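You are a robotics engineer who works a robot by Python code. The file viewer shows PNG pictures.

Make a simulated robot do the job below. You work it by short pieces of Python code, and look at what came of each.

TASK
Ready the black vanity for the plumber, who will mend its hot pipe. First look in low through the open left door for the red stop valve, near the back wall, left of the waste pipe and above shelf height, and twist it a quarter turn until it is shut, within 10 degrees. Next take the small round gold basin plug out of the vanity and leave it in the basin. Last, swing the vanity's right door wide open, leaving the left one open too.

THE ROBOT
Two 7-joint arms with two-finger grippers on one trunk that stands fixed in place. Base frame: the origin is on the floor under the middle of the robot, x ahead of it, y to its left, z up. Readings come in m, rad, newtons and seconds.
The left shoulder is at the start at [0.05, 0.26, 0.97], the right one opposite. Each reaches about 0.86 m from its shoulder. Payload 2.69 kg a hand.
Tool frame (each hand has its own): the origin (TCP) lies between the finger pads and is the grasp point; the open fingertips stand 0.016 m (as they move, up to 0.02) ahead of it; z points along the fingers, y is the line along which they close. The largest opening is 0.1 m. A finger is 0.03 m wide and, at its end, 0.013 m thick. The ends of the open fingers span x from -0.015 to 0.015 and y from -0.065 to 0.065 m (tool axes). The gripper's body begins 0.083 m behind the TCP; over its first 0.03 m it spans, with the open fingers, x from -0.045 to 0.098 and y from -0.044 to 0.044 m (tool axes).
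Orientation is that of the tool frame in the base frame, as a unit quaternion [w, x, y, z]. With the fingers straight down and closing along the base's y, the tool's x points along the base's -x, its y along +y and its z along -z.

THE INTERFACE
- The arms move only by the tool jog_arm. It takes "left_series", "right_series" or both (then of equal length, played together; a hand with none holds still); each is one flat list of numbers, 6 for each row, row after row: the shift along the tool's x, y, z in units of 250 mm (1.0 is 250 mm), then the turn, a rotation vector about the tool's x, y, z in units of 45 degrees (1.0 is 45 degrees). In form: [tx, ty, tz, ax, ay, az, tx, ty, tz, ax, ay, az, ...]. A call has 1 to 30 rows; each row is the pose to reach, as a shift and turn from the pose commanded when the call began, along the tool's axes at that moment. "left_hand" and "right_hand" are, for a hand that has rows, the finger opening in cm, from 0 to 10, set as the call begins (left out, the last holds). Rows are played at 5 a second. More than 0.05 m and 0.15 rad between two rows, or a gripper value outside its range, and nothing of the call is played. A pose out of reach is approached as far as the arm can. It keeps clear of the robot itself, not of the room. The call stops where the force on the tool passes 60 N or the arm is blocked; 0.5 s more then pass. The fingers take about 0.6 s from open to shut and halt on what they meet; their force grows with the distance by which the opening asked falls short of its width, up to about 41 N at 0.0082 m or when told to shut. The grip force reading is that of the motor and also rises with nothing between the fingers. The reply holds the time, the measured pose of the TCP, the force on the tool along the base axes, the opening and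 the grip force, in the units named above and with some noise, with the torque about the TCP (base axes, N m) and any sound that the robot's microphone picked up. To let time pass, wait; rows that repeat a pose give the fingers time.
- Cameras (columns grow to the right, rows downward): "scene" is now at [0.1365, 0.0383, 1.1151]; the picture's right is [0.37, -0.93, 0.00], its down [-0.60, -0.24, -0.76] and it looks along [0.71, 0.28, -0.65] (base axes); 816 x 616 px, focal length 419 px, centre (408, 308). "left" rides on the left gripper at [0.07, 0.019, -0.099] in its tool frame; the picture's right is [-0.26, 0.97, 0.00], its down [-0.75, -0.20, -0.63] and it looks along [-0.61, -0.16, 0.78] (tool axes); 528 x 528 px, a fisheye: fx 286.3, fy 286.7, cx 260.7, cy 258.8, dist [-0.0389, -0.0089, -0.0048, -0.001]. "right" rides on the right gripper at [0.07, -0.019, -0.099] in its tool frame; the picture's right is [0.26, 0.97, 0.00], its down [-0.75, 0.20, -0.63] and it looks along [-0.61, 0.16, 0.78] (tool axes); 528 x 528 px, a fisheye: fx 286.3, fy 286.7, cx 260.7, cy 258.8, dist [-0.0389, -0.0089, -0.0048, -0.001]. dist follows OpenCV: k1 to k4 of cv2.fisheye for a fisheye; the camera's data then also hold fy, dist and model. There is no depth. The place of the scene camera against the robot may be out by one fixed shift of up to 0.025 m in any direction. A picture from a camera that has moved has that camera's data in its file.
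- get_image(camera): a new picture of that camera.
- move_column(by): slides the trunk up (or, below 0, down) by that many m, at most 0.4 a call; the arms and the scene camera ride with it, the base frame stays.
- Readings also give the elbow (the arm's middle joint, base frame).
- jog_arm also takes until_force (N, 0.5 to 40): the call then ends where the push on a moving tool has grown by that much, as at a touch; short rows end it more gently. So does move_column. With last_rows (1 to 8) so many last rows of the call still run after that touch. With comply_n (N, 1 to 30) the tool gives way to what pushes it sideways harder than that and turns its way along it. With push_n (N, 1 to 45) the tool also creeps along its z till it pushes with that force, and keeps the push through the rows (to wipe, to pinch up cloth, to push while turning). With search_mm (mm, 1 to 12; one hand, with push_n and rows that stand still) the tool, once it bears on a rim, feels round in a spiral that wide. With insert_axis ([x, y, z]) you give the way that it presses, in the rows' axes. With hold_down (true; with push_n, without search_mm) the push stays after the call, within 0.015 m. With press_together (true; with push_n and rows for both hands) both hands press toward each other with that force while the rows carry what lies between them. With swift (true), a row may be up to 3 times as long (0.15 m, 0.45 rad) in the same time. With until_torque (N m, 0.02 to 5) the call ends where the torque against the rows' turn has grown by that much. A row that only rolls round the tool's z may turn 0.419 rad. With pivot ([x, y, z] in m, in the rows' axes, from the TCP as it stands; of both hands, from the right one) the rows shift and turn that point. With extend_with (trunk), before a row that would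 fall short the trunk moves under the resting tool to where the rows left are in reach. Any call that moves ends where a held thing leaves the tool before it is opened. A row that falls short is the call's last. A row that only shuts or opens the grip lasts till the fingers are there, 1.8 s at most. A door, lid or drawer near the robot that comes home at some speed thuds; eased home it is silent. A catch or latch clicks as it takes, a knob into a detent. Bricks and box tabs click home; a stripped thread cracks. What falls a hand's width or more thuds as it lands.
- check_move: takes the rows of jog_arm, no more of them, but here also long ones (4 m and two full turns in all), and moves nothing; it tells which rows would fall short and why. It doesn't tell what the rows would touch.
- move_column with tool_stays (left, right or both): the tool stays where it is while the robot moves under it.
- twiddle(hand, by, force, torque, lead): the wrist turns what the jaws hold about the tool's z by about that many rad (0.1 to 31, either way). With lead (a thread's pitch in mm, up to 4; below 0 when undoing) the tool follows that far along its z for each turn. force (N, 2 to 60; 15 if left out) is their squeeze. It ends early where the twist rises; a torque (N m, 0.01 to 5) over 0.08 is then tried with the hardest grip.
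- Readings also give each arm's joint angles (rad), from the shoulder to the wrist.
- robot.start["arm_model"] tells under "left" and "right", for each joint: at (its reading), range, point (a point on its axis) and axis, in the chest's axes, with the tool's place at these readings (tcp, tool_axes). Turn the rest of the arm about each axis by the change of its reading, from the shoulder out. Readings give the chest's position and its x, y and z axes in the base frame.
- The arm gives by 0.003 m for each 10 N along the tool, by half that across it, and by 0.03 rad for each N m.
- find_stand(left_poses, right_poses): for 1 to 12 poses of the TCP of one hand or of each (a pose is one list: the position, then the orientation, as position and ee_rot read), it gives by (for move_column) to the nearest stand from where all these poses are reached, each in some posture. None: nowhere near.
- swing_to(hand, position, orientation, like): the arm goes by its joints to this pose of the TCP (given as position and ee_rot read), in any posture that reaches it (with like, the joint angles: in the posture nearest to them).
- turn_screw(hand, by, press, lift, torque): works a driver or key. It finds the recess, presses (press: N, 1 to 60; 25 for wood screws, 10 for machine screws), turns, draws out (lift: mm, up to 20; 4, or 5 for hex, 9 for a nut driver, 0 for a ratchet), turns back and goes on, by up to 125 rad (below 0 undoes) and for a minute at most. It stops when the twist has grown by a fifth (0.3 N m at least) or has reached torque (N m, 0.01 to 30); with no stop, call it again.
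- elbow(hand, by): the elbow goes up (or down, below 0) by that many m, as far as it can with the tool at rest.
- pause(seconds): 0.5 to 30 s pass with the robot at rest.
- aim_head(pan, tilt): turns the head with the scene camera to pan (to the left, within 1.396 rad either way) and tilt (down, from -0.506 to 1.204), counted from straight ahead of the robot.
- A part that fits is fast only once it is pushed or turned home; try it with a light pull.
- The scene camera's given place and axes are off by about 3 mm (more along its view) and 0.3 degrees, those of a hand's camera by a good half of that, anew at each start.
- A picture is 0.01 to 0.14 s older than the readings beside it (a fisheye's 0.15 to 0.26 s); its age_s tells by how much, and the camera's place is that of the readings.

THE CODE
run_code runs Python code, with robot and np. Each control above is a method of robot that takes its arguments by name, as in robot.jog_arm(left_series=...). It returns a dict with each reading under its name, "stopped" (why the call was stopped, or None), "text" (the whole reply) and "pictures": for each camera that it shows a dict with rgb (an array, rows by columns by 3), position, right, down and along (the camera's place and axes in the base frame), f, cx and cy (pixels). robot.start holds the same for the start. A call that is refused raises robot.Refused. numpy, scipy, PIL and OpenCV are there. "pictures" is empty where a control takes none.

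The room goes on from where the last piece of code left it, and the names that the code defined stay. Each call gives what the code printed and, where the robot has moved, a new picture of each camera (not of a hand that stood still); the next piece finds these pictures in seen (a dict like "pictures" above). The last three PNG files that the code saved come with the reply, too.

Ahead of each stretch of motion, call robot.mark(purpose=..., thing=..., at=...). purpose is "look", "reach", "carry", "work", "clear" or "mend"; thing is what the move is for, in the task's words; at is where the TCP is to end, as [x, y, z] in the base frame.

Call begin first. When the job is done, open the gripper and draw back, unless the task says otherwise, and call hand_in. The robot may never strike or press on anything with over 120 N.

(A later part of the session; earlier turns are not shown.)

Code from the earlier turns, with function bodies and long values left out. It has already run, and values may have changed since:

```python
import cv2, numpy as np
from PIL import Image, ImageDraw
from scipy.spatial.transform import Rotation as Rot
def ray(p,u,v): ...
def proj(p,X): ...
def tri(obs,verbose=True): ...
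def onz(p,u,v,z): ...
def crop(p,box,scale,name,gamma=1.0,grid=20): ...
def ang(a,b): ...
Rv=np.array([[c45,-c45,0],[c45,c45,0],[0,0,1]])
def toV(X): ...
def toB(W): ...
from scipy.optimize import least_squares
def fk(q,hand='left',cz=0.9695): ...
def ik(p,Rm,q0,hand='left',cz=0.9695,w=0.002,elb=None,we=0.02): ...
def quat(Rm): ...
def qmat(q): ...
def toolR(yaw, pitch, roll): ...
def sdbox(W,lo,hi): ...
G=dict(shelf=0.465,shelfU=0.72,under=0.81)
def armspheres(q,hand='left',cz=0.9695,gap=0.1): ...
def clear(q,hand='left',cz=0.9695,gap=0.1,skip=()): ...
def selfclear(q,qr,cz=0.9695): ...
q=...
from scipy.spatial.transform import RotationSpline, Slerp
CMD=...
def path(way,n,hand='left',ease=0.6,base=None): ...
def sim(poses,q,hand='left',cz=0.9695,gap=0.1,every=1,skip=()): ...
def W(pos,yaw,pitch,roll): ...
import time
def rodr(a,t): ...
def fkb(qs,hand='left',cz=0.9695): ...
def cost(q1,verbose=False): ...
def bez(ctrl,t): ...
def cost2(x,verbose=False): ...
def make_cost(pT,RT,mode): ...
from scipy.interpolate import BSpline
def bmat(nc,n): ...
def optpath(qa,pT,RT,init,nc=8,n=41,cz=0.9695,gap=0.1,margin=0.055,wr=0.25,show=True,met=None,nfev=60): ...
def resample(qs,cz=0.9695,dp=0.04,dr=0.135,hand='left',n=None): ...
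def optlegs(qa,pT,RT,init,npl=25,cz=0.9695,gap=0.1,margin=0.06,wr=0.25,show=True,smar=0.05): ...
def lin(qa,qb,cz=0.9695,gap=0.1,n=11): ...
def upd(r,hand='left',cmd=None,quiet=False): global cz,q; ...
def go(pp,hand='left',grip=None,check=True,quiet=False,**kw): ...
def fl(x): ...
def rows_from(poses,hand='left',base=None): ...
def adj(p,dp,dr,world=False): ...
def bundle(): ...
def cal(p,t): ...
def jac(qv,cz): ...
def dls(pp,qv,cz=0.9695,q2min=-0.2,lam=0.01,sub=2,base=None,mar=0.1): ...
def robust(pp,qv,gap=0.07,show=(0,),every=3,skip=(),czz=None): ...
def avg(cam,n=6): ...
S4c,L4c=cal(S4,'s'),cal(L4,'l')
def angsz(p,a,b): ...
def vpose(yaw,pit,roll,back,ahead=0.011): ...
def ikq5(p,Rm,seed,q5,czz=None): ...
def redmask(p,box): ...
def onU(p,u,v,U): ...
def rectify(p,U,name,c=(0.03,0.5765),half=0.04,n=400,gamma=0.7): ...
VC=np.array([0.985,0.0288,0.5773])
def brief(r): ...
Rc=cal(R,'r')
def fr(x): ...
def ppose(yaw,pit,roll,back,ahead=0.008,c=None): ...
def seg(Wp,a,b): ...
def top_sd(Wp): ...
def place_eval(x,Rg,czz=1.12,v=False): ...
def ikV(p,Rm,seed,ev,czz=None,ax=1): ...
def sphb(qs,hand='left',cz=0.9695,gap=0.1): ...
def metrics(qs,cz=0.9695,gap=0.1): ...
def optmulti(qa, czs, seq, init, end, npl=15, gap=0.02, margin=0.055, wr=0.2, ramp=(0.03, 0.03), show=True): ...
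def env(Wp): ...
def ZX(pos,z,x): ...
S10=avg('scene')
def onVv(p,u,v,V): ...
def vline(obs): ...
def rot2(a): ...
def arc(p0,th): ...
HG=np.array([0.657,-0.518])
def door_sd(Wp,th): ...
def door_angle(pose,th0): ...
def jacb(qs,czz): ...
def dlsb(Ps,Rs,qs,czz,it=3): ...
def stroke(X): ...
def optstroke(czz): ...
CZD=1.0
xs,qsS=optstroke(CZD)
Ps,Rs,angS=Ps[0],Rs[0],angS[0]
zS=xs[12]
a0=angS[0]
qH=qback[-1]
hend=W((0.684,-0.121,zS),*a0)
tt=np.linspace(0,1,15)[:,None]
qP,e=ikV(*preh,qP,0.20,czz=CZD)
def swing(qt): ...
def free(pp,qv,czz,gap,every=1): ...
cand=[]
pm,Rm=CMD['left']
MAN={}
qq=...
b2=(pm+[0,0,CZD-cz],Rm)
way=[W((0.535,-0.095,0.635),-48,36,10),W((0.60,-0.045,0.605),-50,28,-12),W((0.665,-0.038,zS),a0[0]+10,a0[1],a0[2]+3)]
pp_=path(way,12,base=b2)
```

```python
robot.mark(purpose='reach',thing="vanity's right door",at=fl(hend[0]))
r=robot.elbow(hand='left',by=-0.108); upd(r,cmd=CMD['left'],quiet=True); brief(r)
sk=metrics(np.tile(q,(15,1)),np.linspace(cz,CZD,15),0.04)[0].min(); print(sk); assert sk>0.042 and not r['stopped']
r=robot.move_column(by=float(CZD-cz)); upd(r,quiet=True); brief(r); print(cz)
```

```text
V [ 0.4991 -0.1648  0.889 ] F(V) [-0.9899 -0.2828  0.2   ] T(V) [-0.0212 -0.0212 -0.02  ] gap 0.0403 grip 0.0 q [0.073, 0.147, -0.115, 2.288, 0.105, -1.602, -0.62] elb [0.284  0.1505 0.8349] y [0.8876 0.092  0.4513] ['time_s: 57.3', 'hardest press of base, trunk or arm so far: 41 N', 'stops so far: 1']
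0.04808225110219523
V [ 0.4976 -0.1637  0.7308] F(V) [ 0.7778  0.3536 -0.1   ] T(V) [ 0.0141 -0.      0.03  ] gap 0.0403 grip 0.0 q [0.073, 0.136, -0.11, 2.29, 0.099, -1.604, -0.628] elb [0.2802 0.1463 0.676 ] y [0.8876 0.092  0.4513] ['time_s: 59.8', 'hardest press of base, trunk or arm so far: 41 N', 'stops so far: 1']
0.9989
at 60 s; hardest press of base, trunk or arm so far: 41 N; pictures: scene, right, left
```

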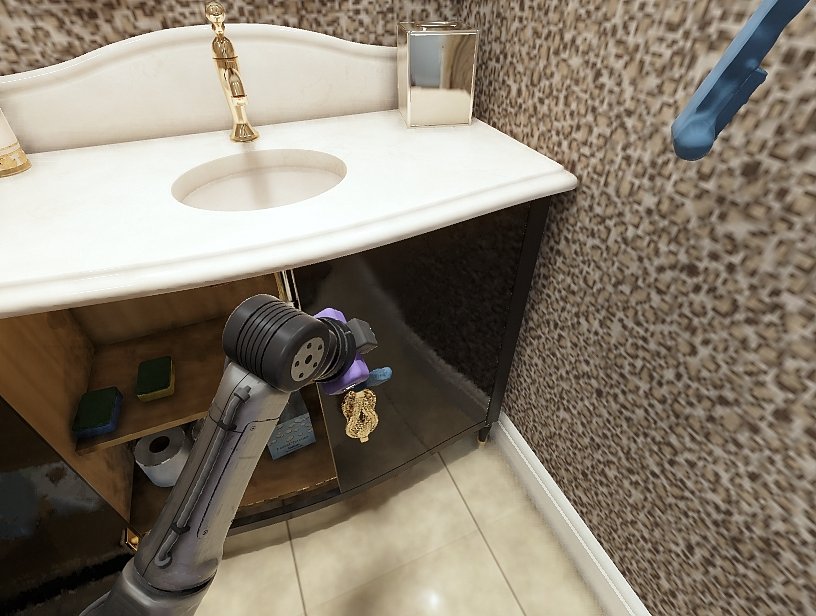

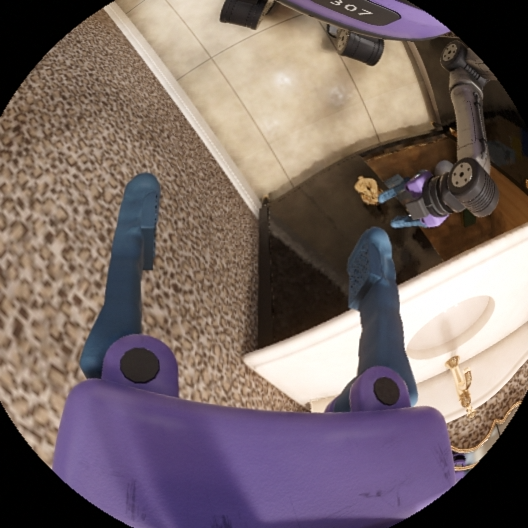

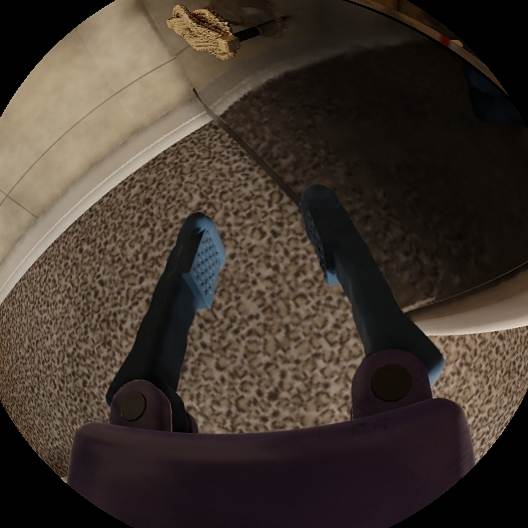

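```python
pm,Rm=CMD['left']
R0t=np.array([[0,0,1],[0,1,0],[-1,0,0.]])
eu=Rot.from_matrix(Rv.T@Rm@R0t.T).as_euler('ZYX'); print(np.degrees(eu)); assert Rot.from_matrix(toolR(*np.degrees(eu)).T@Rm).magnitude()<1e-3
s0=np.r_[toV(pm),eu]; s1=np.r_[0.684,-0.121,zS,np.radians(a0)]; Bh=bmat(5,17)[1:]
def happ(X):
    m=len(X); ctrl=np.concatenate([np.tile(s0,(m,1,1)),X.reshape(m,3,6),np.tile(s1,(m,1,1))],1); Y=np.einsum('nc,mcj->mnj',Bh,ctrl)
    Rr=(Rv@Rot.from_euler('ZYX',Y[...,3:].reshape(-1,3)).as_matrix()@R0t).reshape(m,-1,3,3); return Y[...,:3]@Rv.T,Rr,Y
def resb(X):
    m=len(X); Pp,Rr,Y=happ(X); n=Pp.shape[1]; qs=dlsb(Pp,Rr,np.tile(q,(m,1)),cz)
    G['rdoor']=False; e=metrics(qs.reshape(-1,7),cz,0.0)[0].reshape(m,n); G['rdoor']=True
    e2=metrics(qs.reshape(-1,7),cz,0.0)[0].reshape(m,n); mg=np.minimum(0.03,0.002+0.012*np.arange(n)[::-1])
    Yf=np.concatenate([np.tile(s0,(m,1,1)),Y],1); dY=np.diff(Yf,axis=1)
    return np.concatenate([60*np.maximum(0.058-e,0),60*np.maximum(mg-e2,0),10*np.maximum(-0.04-qs[...,1],0),5*np.maximum(0.6+qs[...,5],0),3*(qs[:,-1:,1]-0.2),6*dY[...,:3].reshape(m,-1),1.2*dY[...,3:].reshape(m,-1)],1)
def Jh(x):
    r_=resb(np.vstack([x,x+1e-5*np.eye(len(x))])); return ((r_[1:]-r_[0])/1e-5).T
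x0=np.array([[0.51,-0.12,0.68,-0.7,0.8,0.4],[0.59,-0.02,0.6,-0.6,0.6,0],[0.69,-0.04,0.6,-0.9,0.45,-0.35]]).ravel()
sh=least_squares(lambda x:resb(x[None])[0],x0,Jh,max_nfev=30); Pp,Rr,Y=happ(sh.x[None]); app=list(zip(Pp[0],Rr[0])); print(np.degrees(Y[0,::2,3:]).round())
o=free(app,q,cz,0.0); G['rdoor']=False; o2=free(list(zip(Ps,Rs)),o[-1],cz,0.0,3); G['rdoor']=True
print(robot.check_move(left_series=rows_from(app+list(zip(Ps,Rs))[::2]))['text'])
```

```text
[-50.2718  47.736   42.1417]
[[-49.  47.  36.]
 [-46.  44.  25.]
 [-44.  41.  15.]
 [-44.  37.   6.]
 [-46.  33.  -2.]
 [-49.  30. -11.]
 [-54.  27. -18.]
 [-62.  25. -25.]]
   0 [ 0.512 -0.149  0.721] [ 0.03  0.11 -0.04  2.29  0.1  -1.56 -0.57] elb [0.27 0.15 0.67] [(0.061, 'counter', 'finger'), (0.079, 'rdoor', 'finger')]
   1 [ 0.524 -0.134  0.711] [-0.02  0.09  0.03  2.28  0.11 -1.49 -0.52] elb [0.25 0.16 0.67] [(0.058, 'counter', 'finger'), (0.066, 'rdoor', 'finger')]
   2 [ 0.536 -0.118  0.699] [-0.07  0.06  0.1   2.27  0.13 -1.41 -0.48] elb [0.23 0.17 0.67] [(0.055, 'rdoor', 'finger'), (0.061, 'counter', 'finger')]
   3 [ 0.546 -0.103  0.687] [-0.12  0.04  0.17  2.25  0.17 -1.33 -0.45] elb [0.22 0.17 0.67] [(0.044, 'rdoor', 'finger'), (0.061, 'counter', 'body')]
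   4 [ 0.557 -0.088  0.674] [-0.15  0.02  0.24  2.23  0.21 -1.24 -0.43] elb [0.2  0.18 0.67] [(0.035, 'rdoor', 'finger'), (0.061, 'counter', 'body')]
   5 [ 0.568 -0.075  0.662] [-0.18  0.01  0.3   2.19  0.27 -1.15 -0.42] elb [0.2  0.18 0.67] [(0.031, 'rdoor', 'finger'), (0.064, 'counter', 'body')]
   6 [ 0.581 -0.063  0.65 ] [-0.2   0.    0.35  2.14  0.34 -1.07 -0.42] elb [0.19 0.19 0.67] [(0.031, 'rdoor', 'finger'), (0.069, 'counter', 'body')]
   7 [ 0.595 -0.055  0.638] [-0.2   0.01  0.4   2.08  0.43 -1.   -0.43] elb [0.19 0.19 0.67] [(0.03, 'rdoor', 'finger'), (0.065, 'ldoor', 'elbow')]
   8 [ 0.611 -0.049  0.628] [-0.19  0.03  0.43  2.01  0.52 -0.94 -0.44] elb [0.2  0.19 0.67] [(0.031, 'rdoor', 'finger'), (0.062, 'ldoor', 'elbow')]
   9 [ 0.628 -0.047  0.619] [-0.16  0.06  0.46  1.93  0.62 -0.89 -0.46] elb [0.21 0.19 0.67] [(0.033, 'rdoor', 'finger'), (0.06, 'counter', 'wrist')]
   10 [ 0.645 -0.048  0.611] [-0.13  0.09  0.47  1.84  0.73 -0.86 -0.49] elb [0.23 0.19 0.67] [(0.032, 'rdoor', 'finger'), (0.058, 'counter', 'wrist')]
   11 [ 0.66  -0.054  0.605] [-0.09  0.13  0.47  1.75  0.83 -0.84 -0.53] elb [0.25 0.19 0.67] [(0.03, 'rdoor', 'finger'), (0.058, 'counter', 'wrist')]
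   12 [ 0.673 -0.064  0.6  ] [-0.05  0.16  0.47  1.66  0.93 -0.83 -0.57] elb [0.26 0.19 0.67] [(0.03, 'rdoor', 'finger'), (0.06, 'counter', 'wrist')]
   13 [ 0.682 -0.078  0.598] [ 0.    0.18  0.45  1.58  1.01 -0.85 -0.6 ] elb [0.28 0.18 0.68] [(0.029, 'rdoor', 'finger'), (0.061, 'handle', 'finger')]
   14 [ 0.686 -0.097  0.598] [ 0.06  0.2   0.43  1.51  1.07 -0.87 -0.63] elb [0.3  0.17 0.68] [(0.018, 'rdoor', 'finger'), (0.057, 'handle', 'finger')]
   15 [ 0.684 -0.121  0.6  ] [ 0.11  0.2   0.41  1.46  1.11 -0.91 -0.64] elb [0.31 0.16 0.68] [(-0.002, 'rdoor', 'finger'), (0.054, 'handle', 'finger')]
   0 [ 0.669 -0.121  0.6  ] [ 0.07  0.18  0.4   1.51  1.1  -0.91 -0.62] elb [0.3  0.17 0.68] [(0.068, 'counter', 'wrist'), (0.086, 'ldoor', 'elbow')]
   3 [ 0.589 -0.131  0.6  ] [-0.09  0.08  0.3   1.82  0.74 -0.96 -0.41] elb [0.24 0.18 0.67] [(0.065, 'counter', 'wrist'), (0.075, 'ldoor', 'elbow')]
   6 [ 0.514 -0.158  0.6  ] [-0.19  0.    0.16  1.97  0.54 -0.99 -0.41] elb [0.19 0.18 0.67] [(0.074, 'ldoor', 'elbow'), (0.106, 'counter', 'wrist')]
   9 [ 0.446 -0.198  0.6  ] [-0.24 -0.04 -0.01  2.02  0.43 -0.95 -0.49] elb [0.17 0.18 0.67] [(0.08, 'ldoor', 'elbow'), (0.152, 'wallL', 'elbow')]
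   12 [ 0.389 -0.251  0.6  ] [-0.23 -0.04 -0.18  1.97  0.4  -0.87 -0.62] elb [0.17 0.18 0.67] [(0.085, 'ldoor', 'elbow'), (0.158, 'wallL', 'elbow')]
   15 [ 0.344 -0.313  0.6  ] [-0.11 -0.01 -0.35  1.83  0.48 -0.77 -0.78] elb [0.2  0.15 0.67] [(0.1, 'ldoor', 'elbow'), (0.179, 'wallL', 'elbow')]
   18 [ 0.314 -0.383  0.6  ] [ 0.09  0.02 -0.51  1.6   0.68 -0.65 -1.  ] elb [0.25 0.11 0.67] [(0.136, 'ldoor', 'upper'), (0.192, 'wallR', 'finger')]
   21 [ 0.298 -0.456  0.6  ] [ 0.37 -0.01 -0.67  1.26  1.08 -0.55 -1.37] elb [0.3  0.04 0.7 ] [(0.118, 'wallR', 'finger'), (0.167, 'ldoor', 'upper')]
   22 [ 0.296 -0.481  0.6  ] [ 0.46 -0.06 -0.69  1.11  1.24 -0.56 -1.56] elb [0.31 0.01 0.71] [(0.093, 'wallR', 'finger'), (0.177, 'ldoor', 'upper')]
rows 28 max step [0.054 0.177 0.18 ]
every row is in reach
at 60 s; hardest press of base, trunk or arm so far: 41 N; pictures: scene
```

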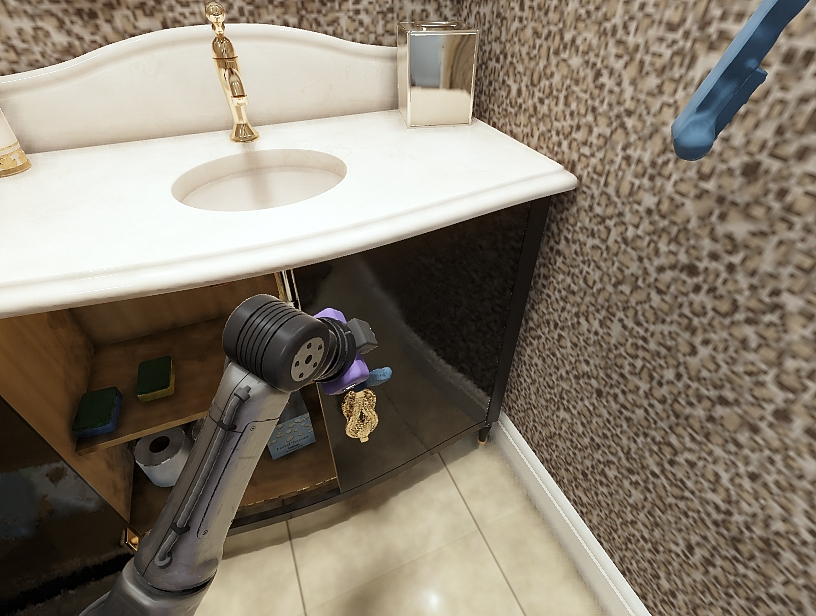

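```python
app[-1]=(app[-1][0]+toB((0.003,0,0)),app[-1][1])
mid=(0.35*app[-2][0]+0.65*app[-1][0],Slerp([0,1],Rot.from_matrix([app[-2][1],app[-1][1]]))(0.65).as_matrix())
robot.mark(purpose='reach',thing="vanity's right door",at=fl(app[-1][0]))
r=go(app[:-1]+[mid,app[-1]],grip=0,quiet=True); brief(r)
```

```text
rows 17 max step [0.023 0.131 0.131]
V [ 0.6873 -0.1228  0.5965] F(V) [ 0.0707 -0.7778  0.3   ] T(V) [-0.0424  0.0141  0.04  ] gap 0.0 grip 35.7 q [0.117, 0.211, 0.396, 1.435, 1.127, -0.904, -0.649] elb [0.3127 0.1633 0.6824] y [ 0.7387  0.5218 -0.4266] ['time_s: 63.7', "left joints allow a turn about the tool's z of: [2.443, -2.094]", 'hardest press of base, trunk or arm so far: 41 N', 'stops so far: 1']
at 64 s; hardest press of base, trunk or arm so far: 41 N; pictures: scene, left
```

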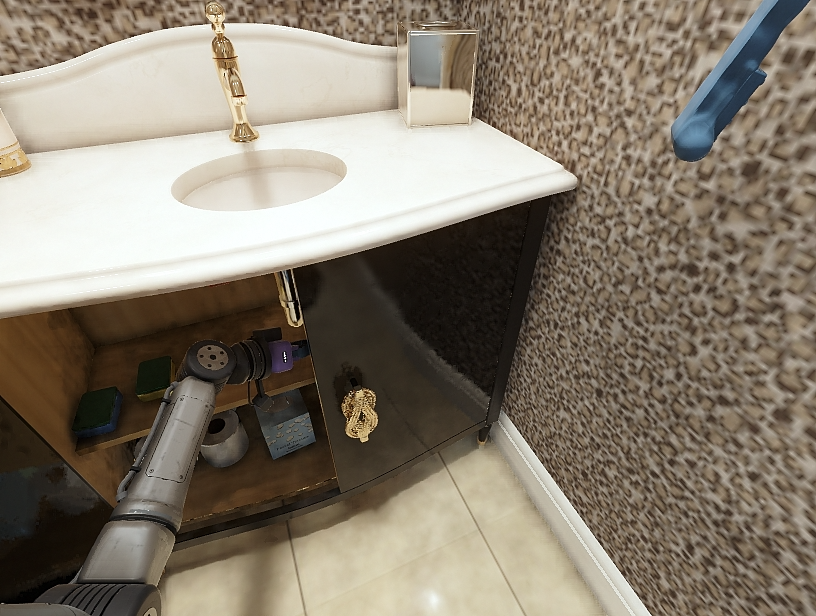

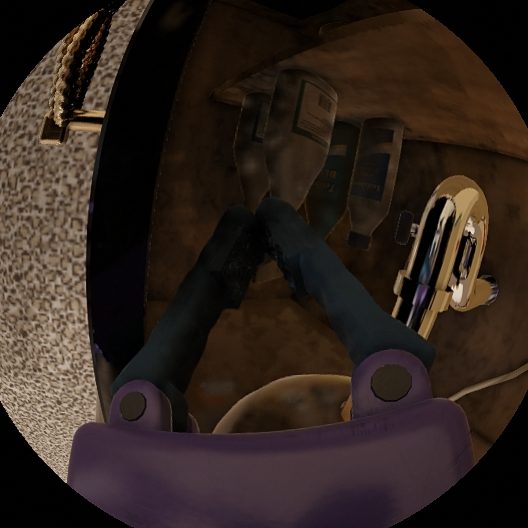

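```python
def spose(th):
    k=3; kn=np.r_[np.zeros(k),np.linspace(0,1,2),np.ones(k)]; B=BSpline(kn,np.eye(4),k)(min(th,86)/86)
    a=xs[:12].reshape(3,4)@B*57.3
    return W(np.r_[arc((0.669,-0.122-0.0004*th),th),zS],*a)
th=0;pred={}
for t_ in np.arange(0,89,1.0): th=door_angle(spose(t_),th); pred[t_]=round(th,1)
print({k:v for k,v in pred.items() if k%10==0 or k>82})
TE=max(k for k,v in pred.items() if v<=85.0); print(TE)
robot.mark(purpose='work',thing="vanity's right door",at=fl(spose(TE)[0]))
r=go([spose(t_) for t_ in(0,1.5,3,4.5)],quiet=True,until_force=28); brief(r)
assert not r['stopped'] and np.linalg.norm(r['left_wrist_force'])<15
u=np.arange(1,31)/30; u=0.25*u+0.75*(0.5-0.5*np.cos(np.pi*u)); st=[spose(4.5+(TE-4.5)*x) for x in u]
G['rdoor']=False; o=free(st,q,cz,0.0,6); assert o[:,1].min()>-0.12 and metrics(o,cz,0.0)[0].min()>0.05
r=go(st,quiet=True); brief(r)
```

```text
{np.float64(0.0): 1.2, np.float64(10.0): 10.8, np.float64(20.0): 19.7, np.float64(30.0): 28.9, np.float64(40.0): 37.7, np.float64(50.0): 48.2, np.float64(60.0): 58.5, np.float64(70.0): 68.4, np.float64(80.0): 78.4, np.float64(83.0): 81.4, np.float64(84.0): 82.4, np.float64(85.0): 83.4, np.float64(86.0): 84.3, np.float64(87.0): 85.3, np.float64(88.0): 86.3}
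86.0
rows 4 max step [0.018 0.029 0.029]
V [ 0.6375 -0.1258  0.597 ] F(V) [1.1314 0.5657 0.1   ] T(V) [-0.0354  0.0071  0.02  ] gap 0.0 grip 35.9 q [-0.003, 0.145, 0.354, 1.642, 0.946, -0.897, -0.508] elb [0.2722 0.1737 0.6707] y [ 0.7405  0.5591 -0.3729] ['time_s: 66.0', "left joints allow a turn about the tool's z of: [5.934, -1.047]", 'hardest press of base, trunk or arm so far: 41 N', 'stops so far: 1']
   0 [ 0.632 -0.125  0.6  ] [-0.01  0.14  0.35  1.67  0.91 -0.91 -0.48] elb [0.27 0.18 0.67] [(0.057, 'counter', 'wrist'), (0.076, 'ldoor', 'elbow')]
   6 [ 0.554 -0.143  0.6  ] [-0.14  0.05  0.24  1.9   0.63 -0.97 -0.38] elb [0.22 0.18 0.67] [(0.072, 'ldoor', 'elbow'), (0.081, 'counter', 'wrist')]
   12 [ 0.434 -0.208  0.6  ] [-0.24 -0.03 -0.05  2.02  0.41 -0.93 -0.51] elb [0.17 0.18 0.67] [(0.079, 'ldoor', 'elbow'), (0.151, 'wallL', 'elbow')]
   18 [ 0.34  -0.324  0.6  ] [-0.08  0.   -0.38  1.8   0.5  -0.75 -0.8 ] elb [0.21 0.15 0.67] [(0.104, 'ldoor', 'elbow'), (0.183, 'wallL', 'elbow')]
   24 [ 0.302 -0.434  0.6  ] [ 0.29  0.02 -0.64  1.37  0.94 -0.57 -1.22] elb [0.29 0.07 0.69] [(0.14, 'wallR', 'finger'), (0.157, 'ldoor', 'upper')]
   29 [ 0.297 -0.481  0.6  ] [ 0.46 -0.05 -0.69  1.11  1.24 -0.56 -1.57] elb [0.31 0.01 0.71] [(0.093, 'wallR', 'finger'), (0.177, 'ldoor', 'upper')]
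rows 30 max step [0.026 0.085 0.086]
V [ 0.2984 -0.4821  0.5999] F(V) [ 0.2121 -0.495  -0.2   ] T(V) [ 0.0141 -0.0141 -0.02  ] gap 0.0 grip 35.7 q [0.499, -0.019, -0.777, 1.096, 1.326, -0.504, -1.555] elb [0.3233 0.0143 0.7159] y [ 0.7912 -0.4466  0.4178] ['time_s: 72.5', "left joints allow a turn about the tool's z of: [1.396, -0.698]", 'hardest press of base, trunk or arm so far: 41 N', 'stops so far: 1']
at 72 s; hardest press of base, trunk or arm so far: 41 N; pictures: scene, left
```

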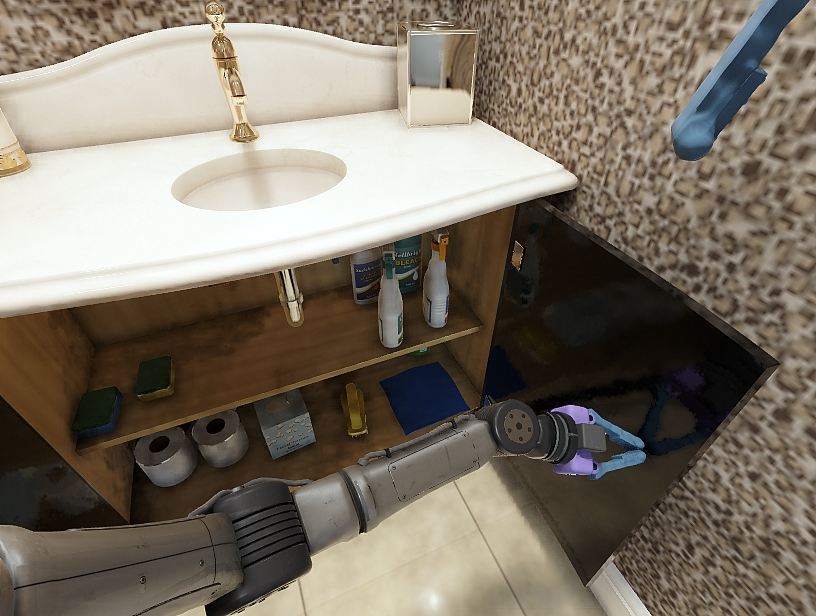

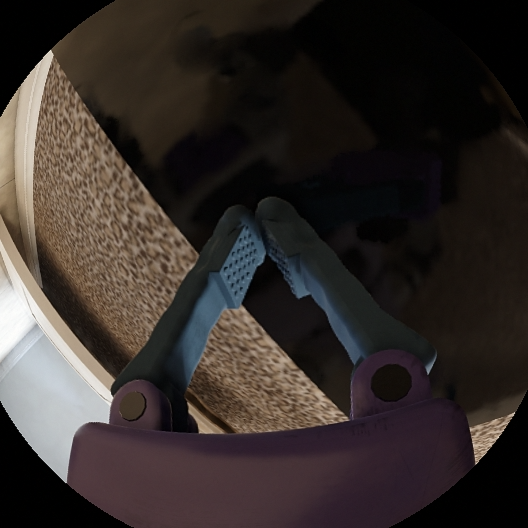

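```python
S14,L14,R14=avg('scene'),avg('left'),avg('right'); S14c,L14c=cal(S14,'s'),cal(L14,'l')
E=vline([(S14c,779,364),(S14c,586,586),(L14c,52,52),(L14c,198,254),(L14c,345,412)])
a=E-HG; b=np.array([0.615,-0.102])-HG; print('angle',np.degrees(np.arctan2(b[0]*a[1]-b[1]*a[0],a@b)),np.linalg.norm(a))
print(toV(onz(S14c,586,586,0.179)),toV(onz(S14c,779,364,0.815)))
crop(R14,(180,0,528,330),3,'a.png',0.7,40)
pm,Rm=CMD['left']; ret=path([(pm+toB((0.03,0.13,0.03)),Rm)],7,ease=0.8); o=free(ret,q,cz,0.06,2)
```

```text
[ 0.2382 -0.4988] res [ 0.0003 -0.0003  0.0006  0.0007 -0.0013]
angle 81.61333880155837 0.4192339151854622
[ 0.2398 -0.504   0.179 ] [ 0.2491 -0.5431  0.815 ]
   0 [ 0.299 -0.472  0.602] [ 0.48  0.02 -0.78  1.16  1.29 -0.51 -1.5 ] elb [0.33 0.03 0.71] [(0.088, 'wallR', 'finger'), (0.174, 'ldoor', 'upper')]
   2 [ 0.309 -0.429  0.611] [ 0.4   0.14 -0.78  1.36  1.22 -0.54 -1.39] elb [0.34 0.07 0.7 ] [(0.131, 'wallR', 'finger'), (0.157, 'ldoor', 'upper')]
   4 [ 0.321 -0.378  0.623] [ 0.32  0.27 -0.75  1.56  1.2  -0.58 -1.32] elb [0.35 0.12 0.7 ] [(0.131, 'ldoor', 'elbow'), (0.172, 'counter', 'wrist')]
   6 [ 0.327 -0.351  0.63 ] [ 0.27  0.35 -0.72  1.66  1.21 -0.59 -1.3 ] elb [0.36 0.15 0.7 ] [(0.104, 'ldoor', 'elbow'), (0.162, 'counter', 'wrist')]
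at 72 s; hardest press of base, trunk or arm so far: 41 N; pictures: a.png
```

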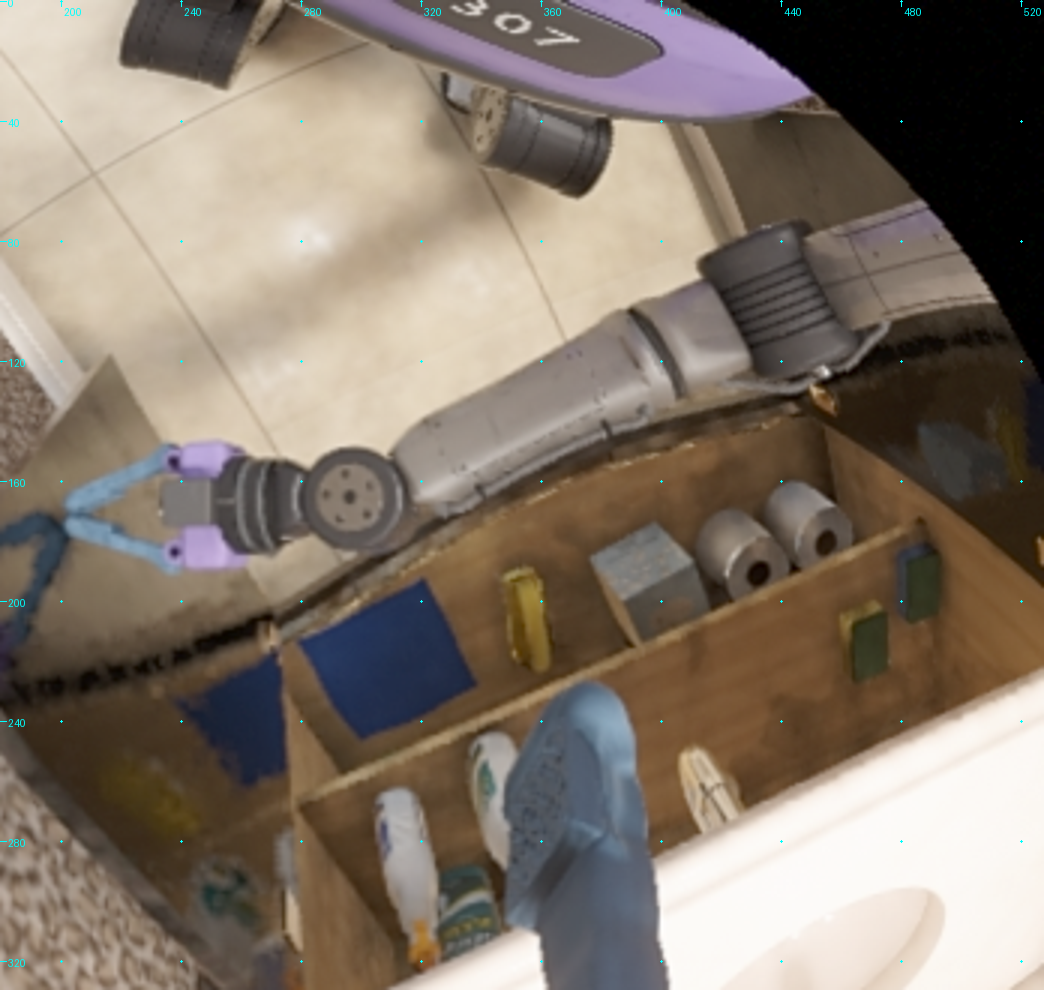

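```python
R14c=cal(R14,'r')
def dang(X,ref):
    a=X[:2]-HG; b=np.array(ref)-HG; return np.degrees(np.arctan2(b[0]*a[1]-b[1]*a[0],a@b)).round(1)
for nm,X in(('S',toV(onz(S14c,586,586,0.179))),('R',toV(onz(R14c,215.5,118,0.179))),('L',toV(onz(L14c,51,51,0.179)))): print(nm,X,dang(X,(0.635,-0.102)))
X=toV(tri([(S14c,586,586),(R14c,215.5,118),(L14c,51,51)])); print(X,dang(X,(0.635,-0.102)))
print('left door free corner, start',toV(onz(Rc,385,19,0.179)),'now',toV(onz(R14c,411,41,0.179)),toV(onz(R14c,427,74,0.179)), 'start mid',toV(onz(Rc,404,62,0.179)))
crop(S14,(540,520,660,616),8,'a.png',0.6,10)
```

```text
S [ 0.2398 -0.504   0.179 ] 85.0
R [ 0.2416 -0.4978  0.179 ] 84.2
L [ 0.1343 -0.5734  0.179 ] 93.0
[ 0.4949 -0.1725  0.321 ] res [0.0293 0.006  0.0348]
[ 0.2279 -0.4719  0.321 ] 80.8
left door free corner, start [0.2378 0.3181 0.179 ] now [0.2584 0.3052 0.179 ] [0.4058 0.3129 0.179 ] start mid [0.4191 0.3056 0.179 ]
at 72 s; hardest press of base, trunk or arm so far: 41 N; pictures: a.png
```

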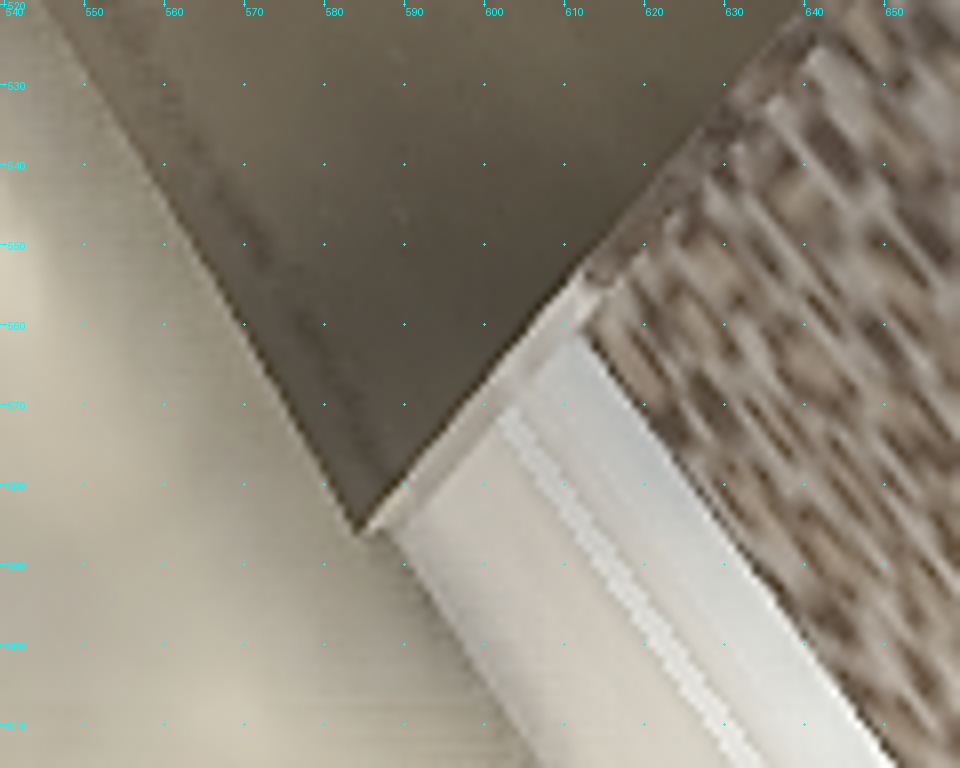

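```python
robot.mark(purpose='clear',thing="vanity's right door",at=fl(ret[-1][0]))
r=go(ret,grip=8,quiet=True); brief(r)
time.sleep(2)
S15,R15=avg('scene'),avg('right')
crop(S15,(540,520,660,616),8,'a.png',0.6,10)
uv=proj(cal(R15,'r'),toB(VC)); print('valve px',uv,proj(cal(S15,'s'),toB(VC)))
Image.fromarray(np.hstack([rectify(cal(S10,'s'),0.982,None,c=VC[1:],gamma=0.6),rectify(S4c,0.982,None,c=VC[1:],gamma=0.6)])).save('b.png')
```

```text
rows 7 max step [0.028 0.    0.   ]
V [ 0.3288 -0.353   0.6292] F(V) [ 0.495  -0.6364 -0.1   ] T(V) [-0.0495 -0.0071  0.02  ] gap 0.0802 grip 0.0 q [0.278, 0.346, -0.728, 1.648, 1.215, -0.583, -1.302] elb [0.3605 0.1488 0.6993] y [ 0.7902 -0.4475  0.4187] ['time_s: 74.3', "left joints allow a turn about the tool's z of: [5.236, -2.443]", 'hardest press of base, trunk or arm so far: 41 N', 'stops so far: 1']
valve px [450.2121 274.2415] [219.5673 280.6305]
at 74 s; hardest press of base, trunk or arm so far: 41 N; pictures: scene, left, a.png, b.png
```

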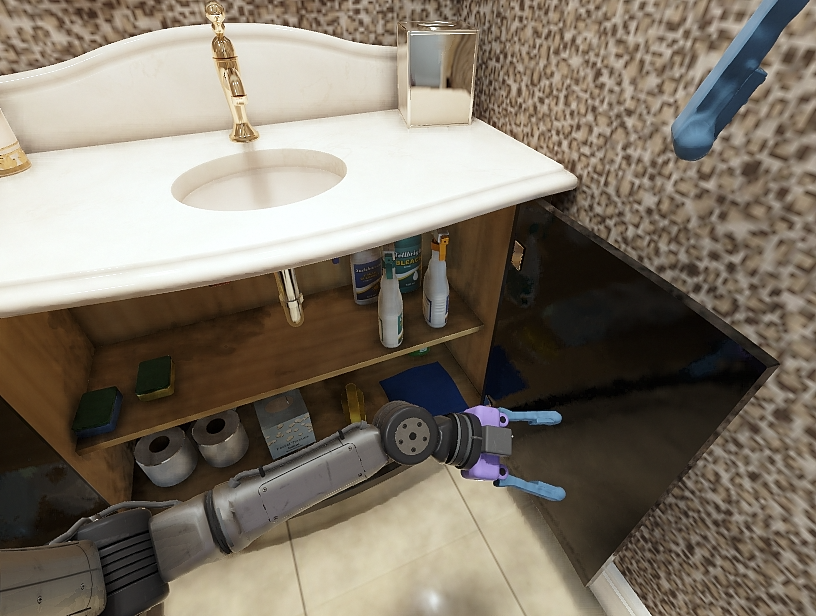

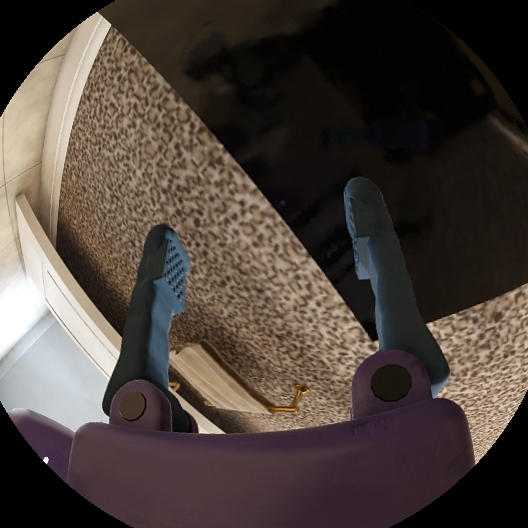

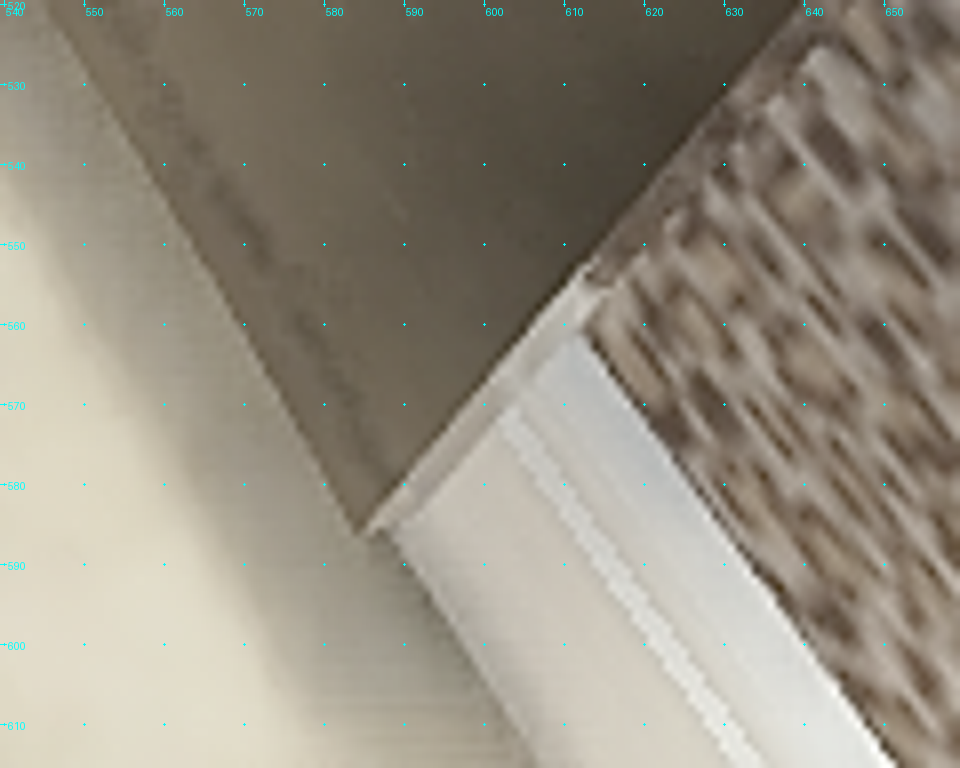

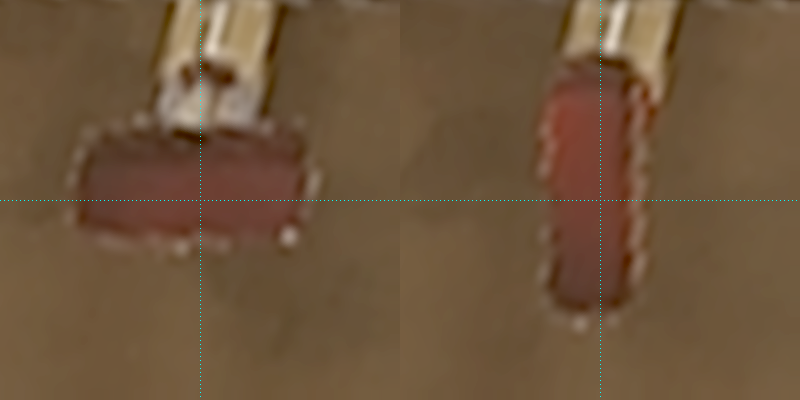

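Request:
hand_in()

```text
Handed in.
```

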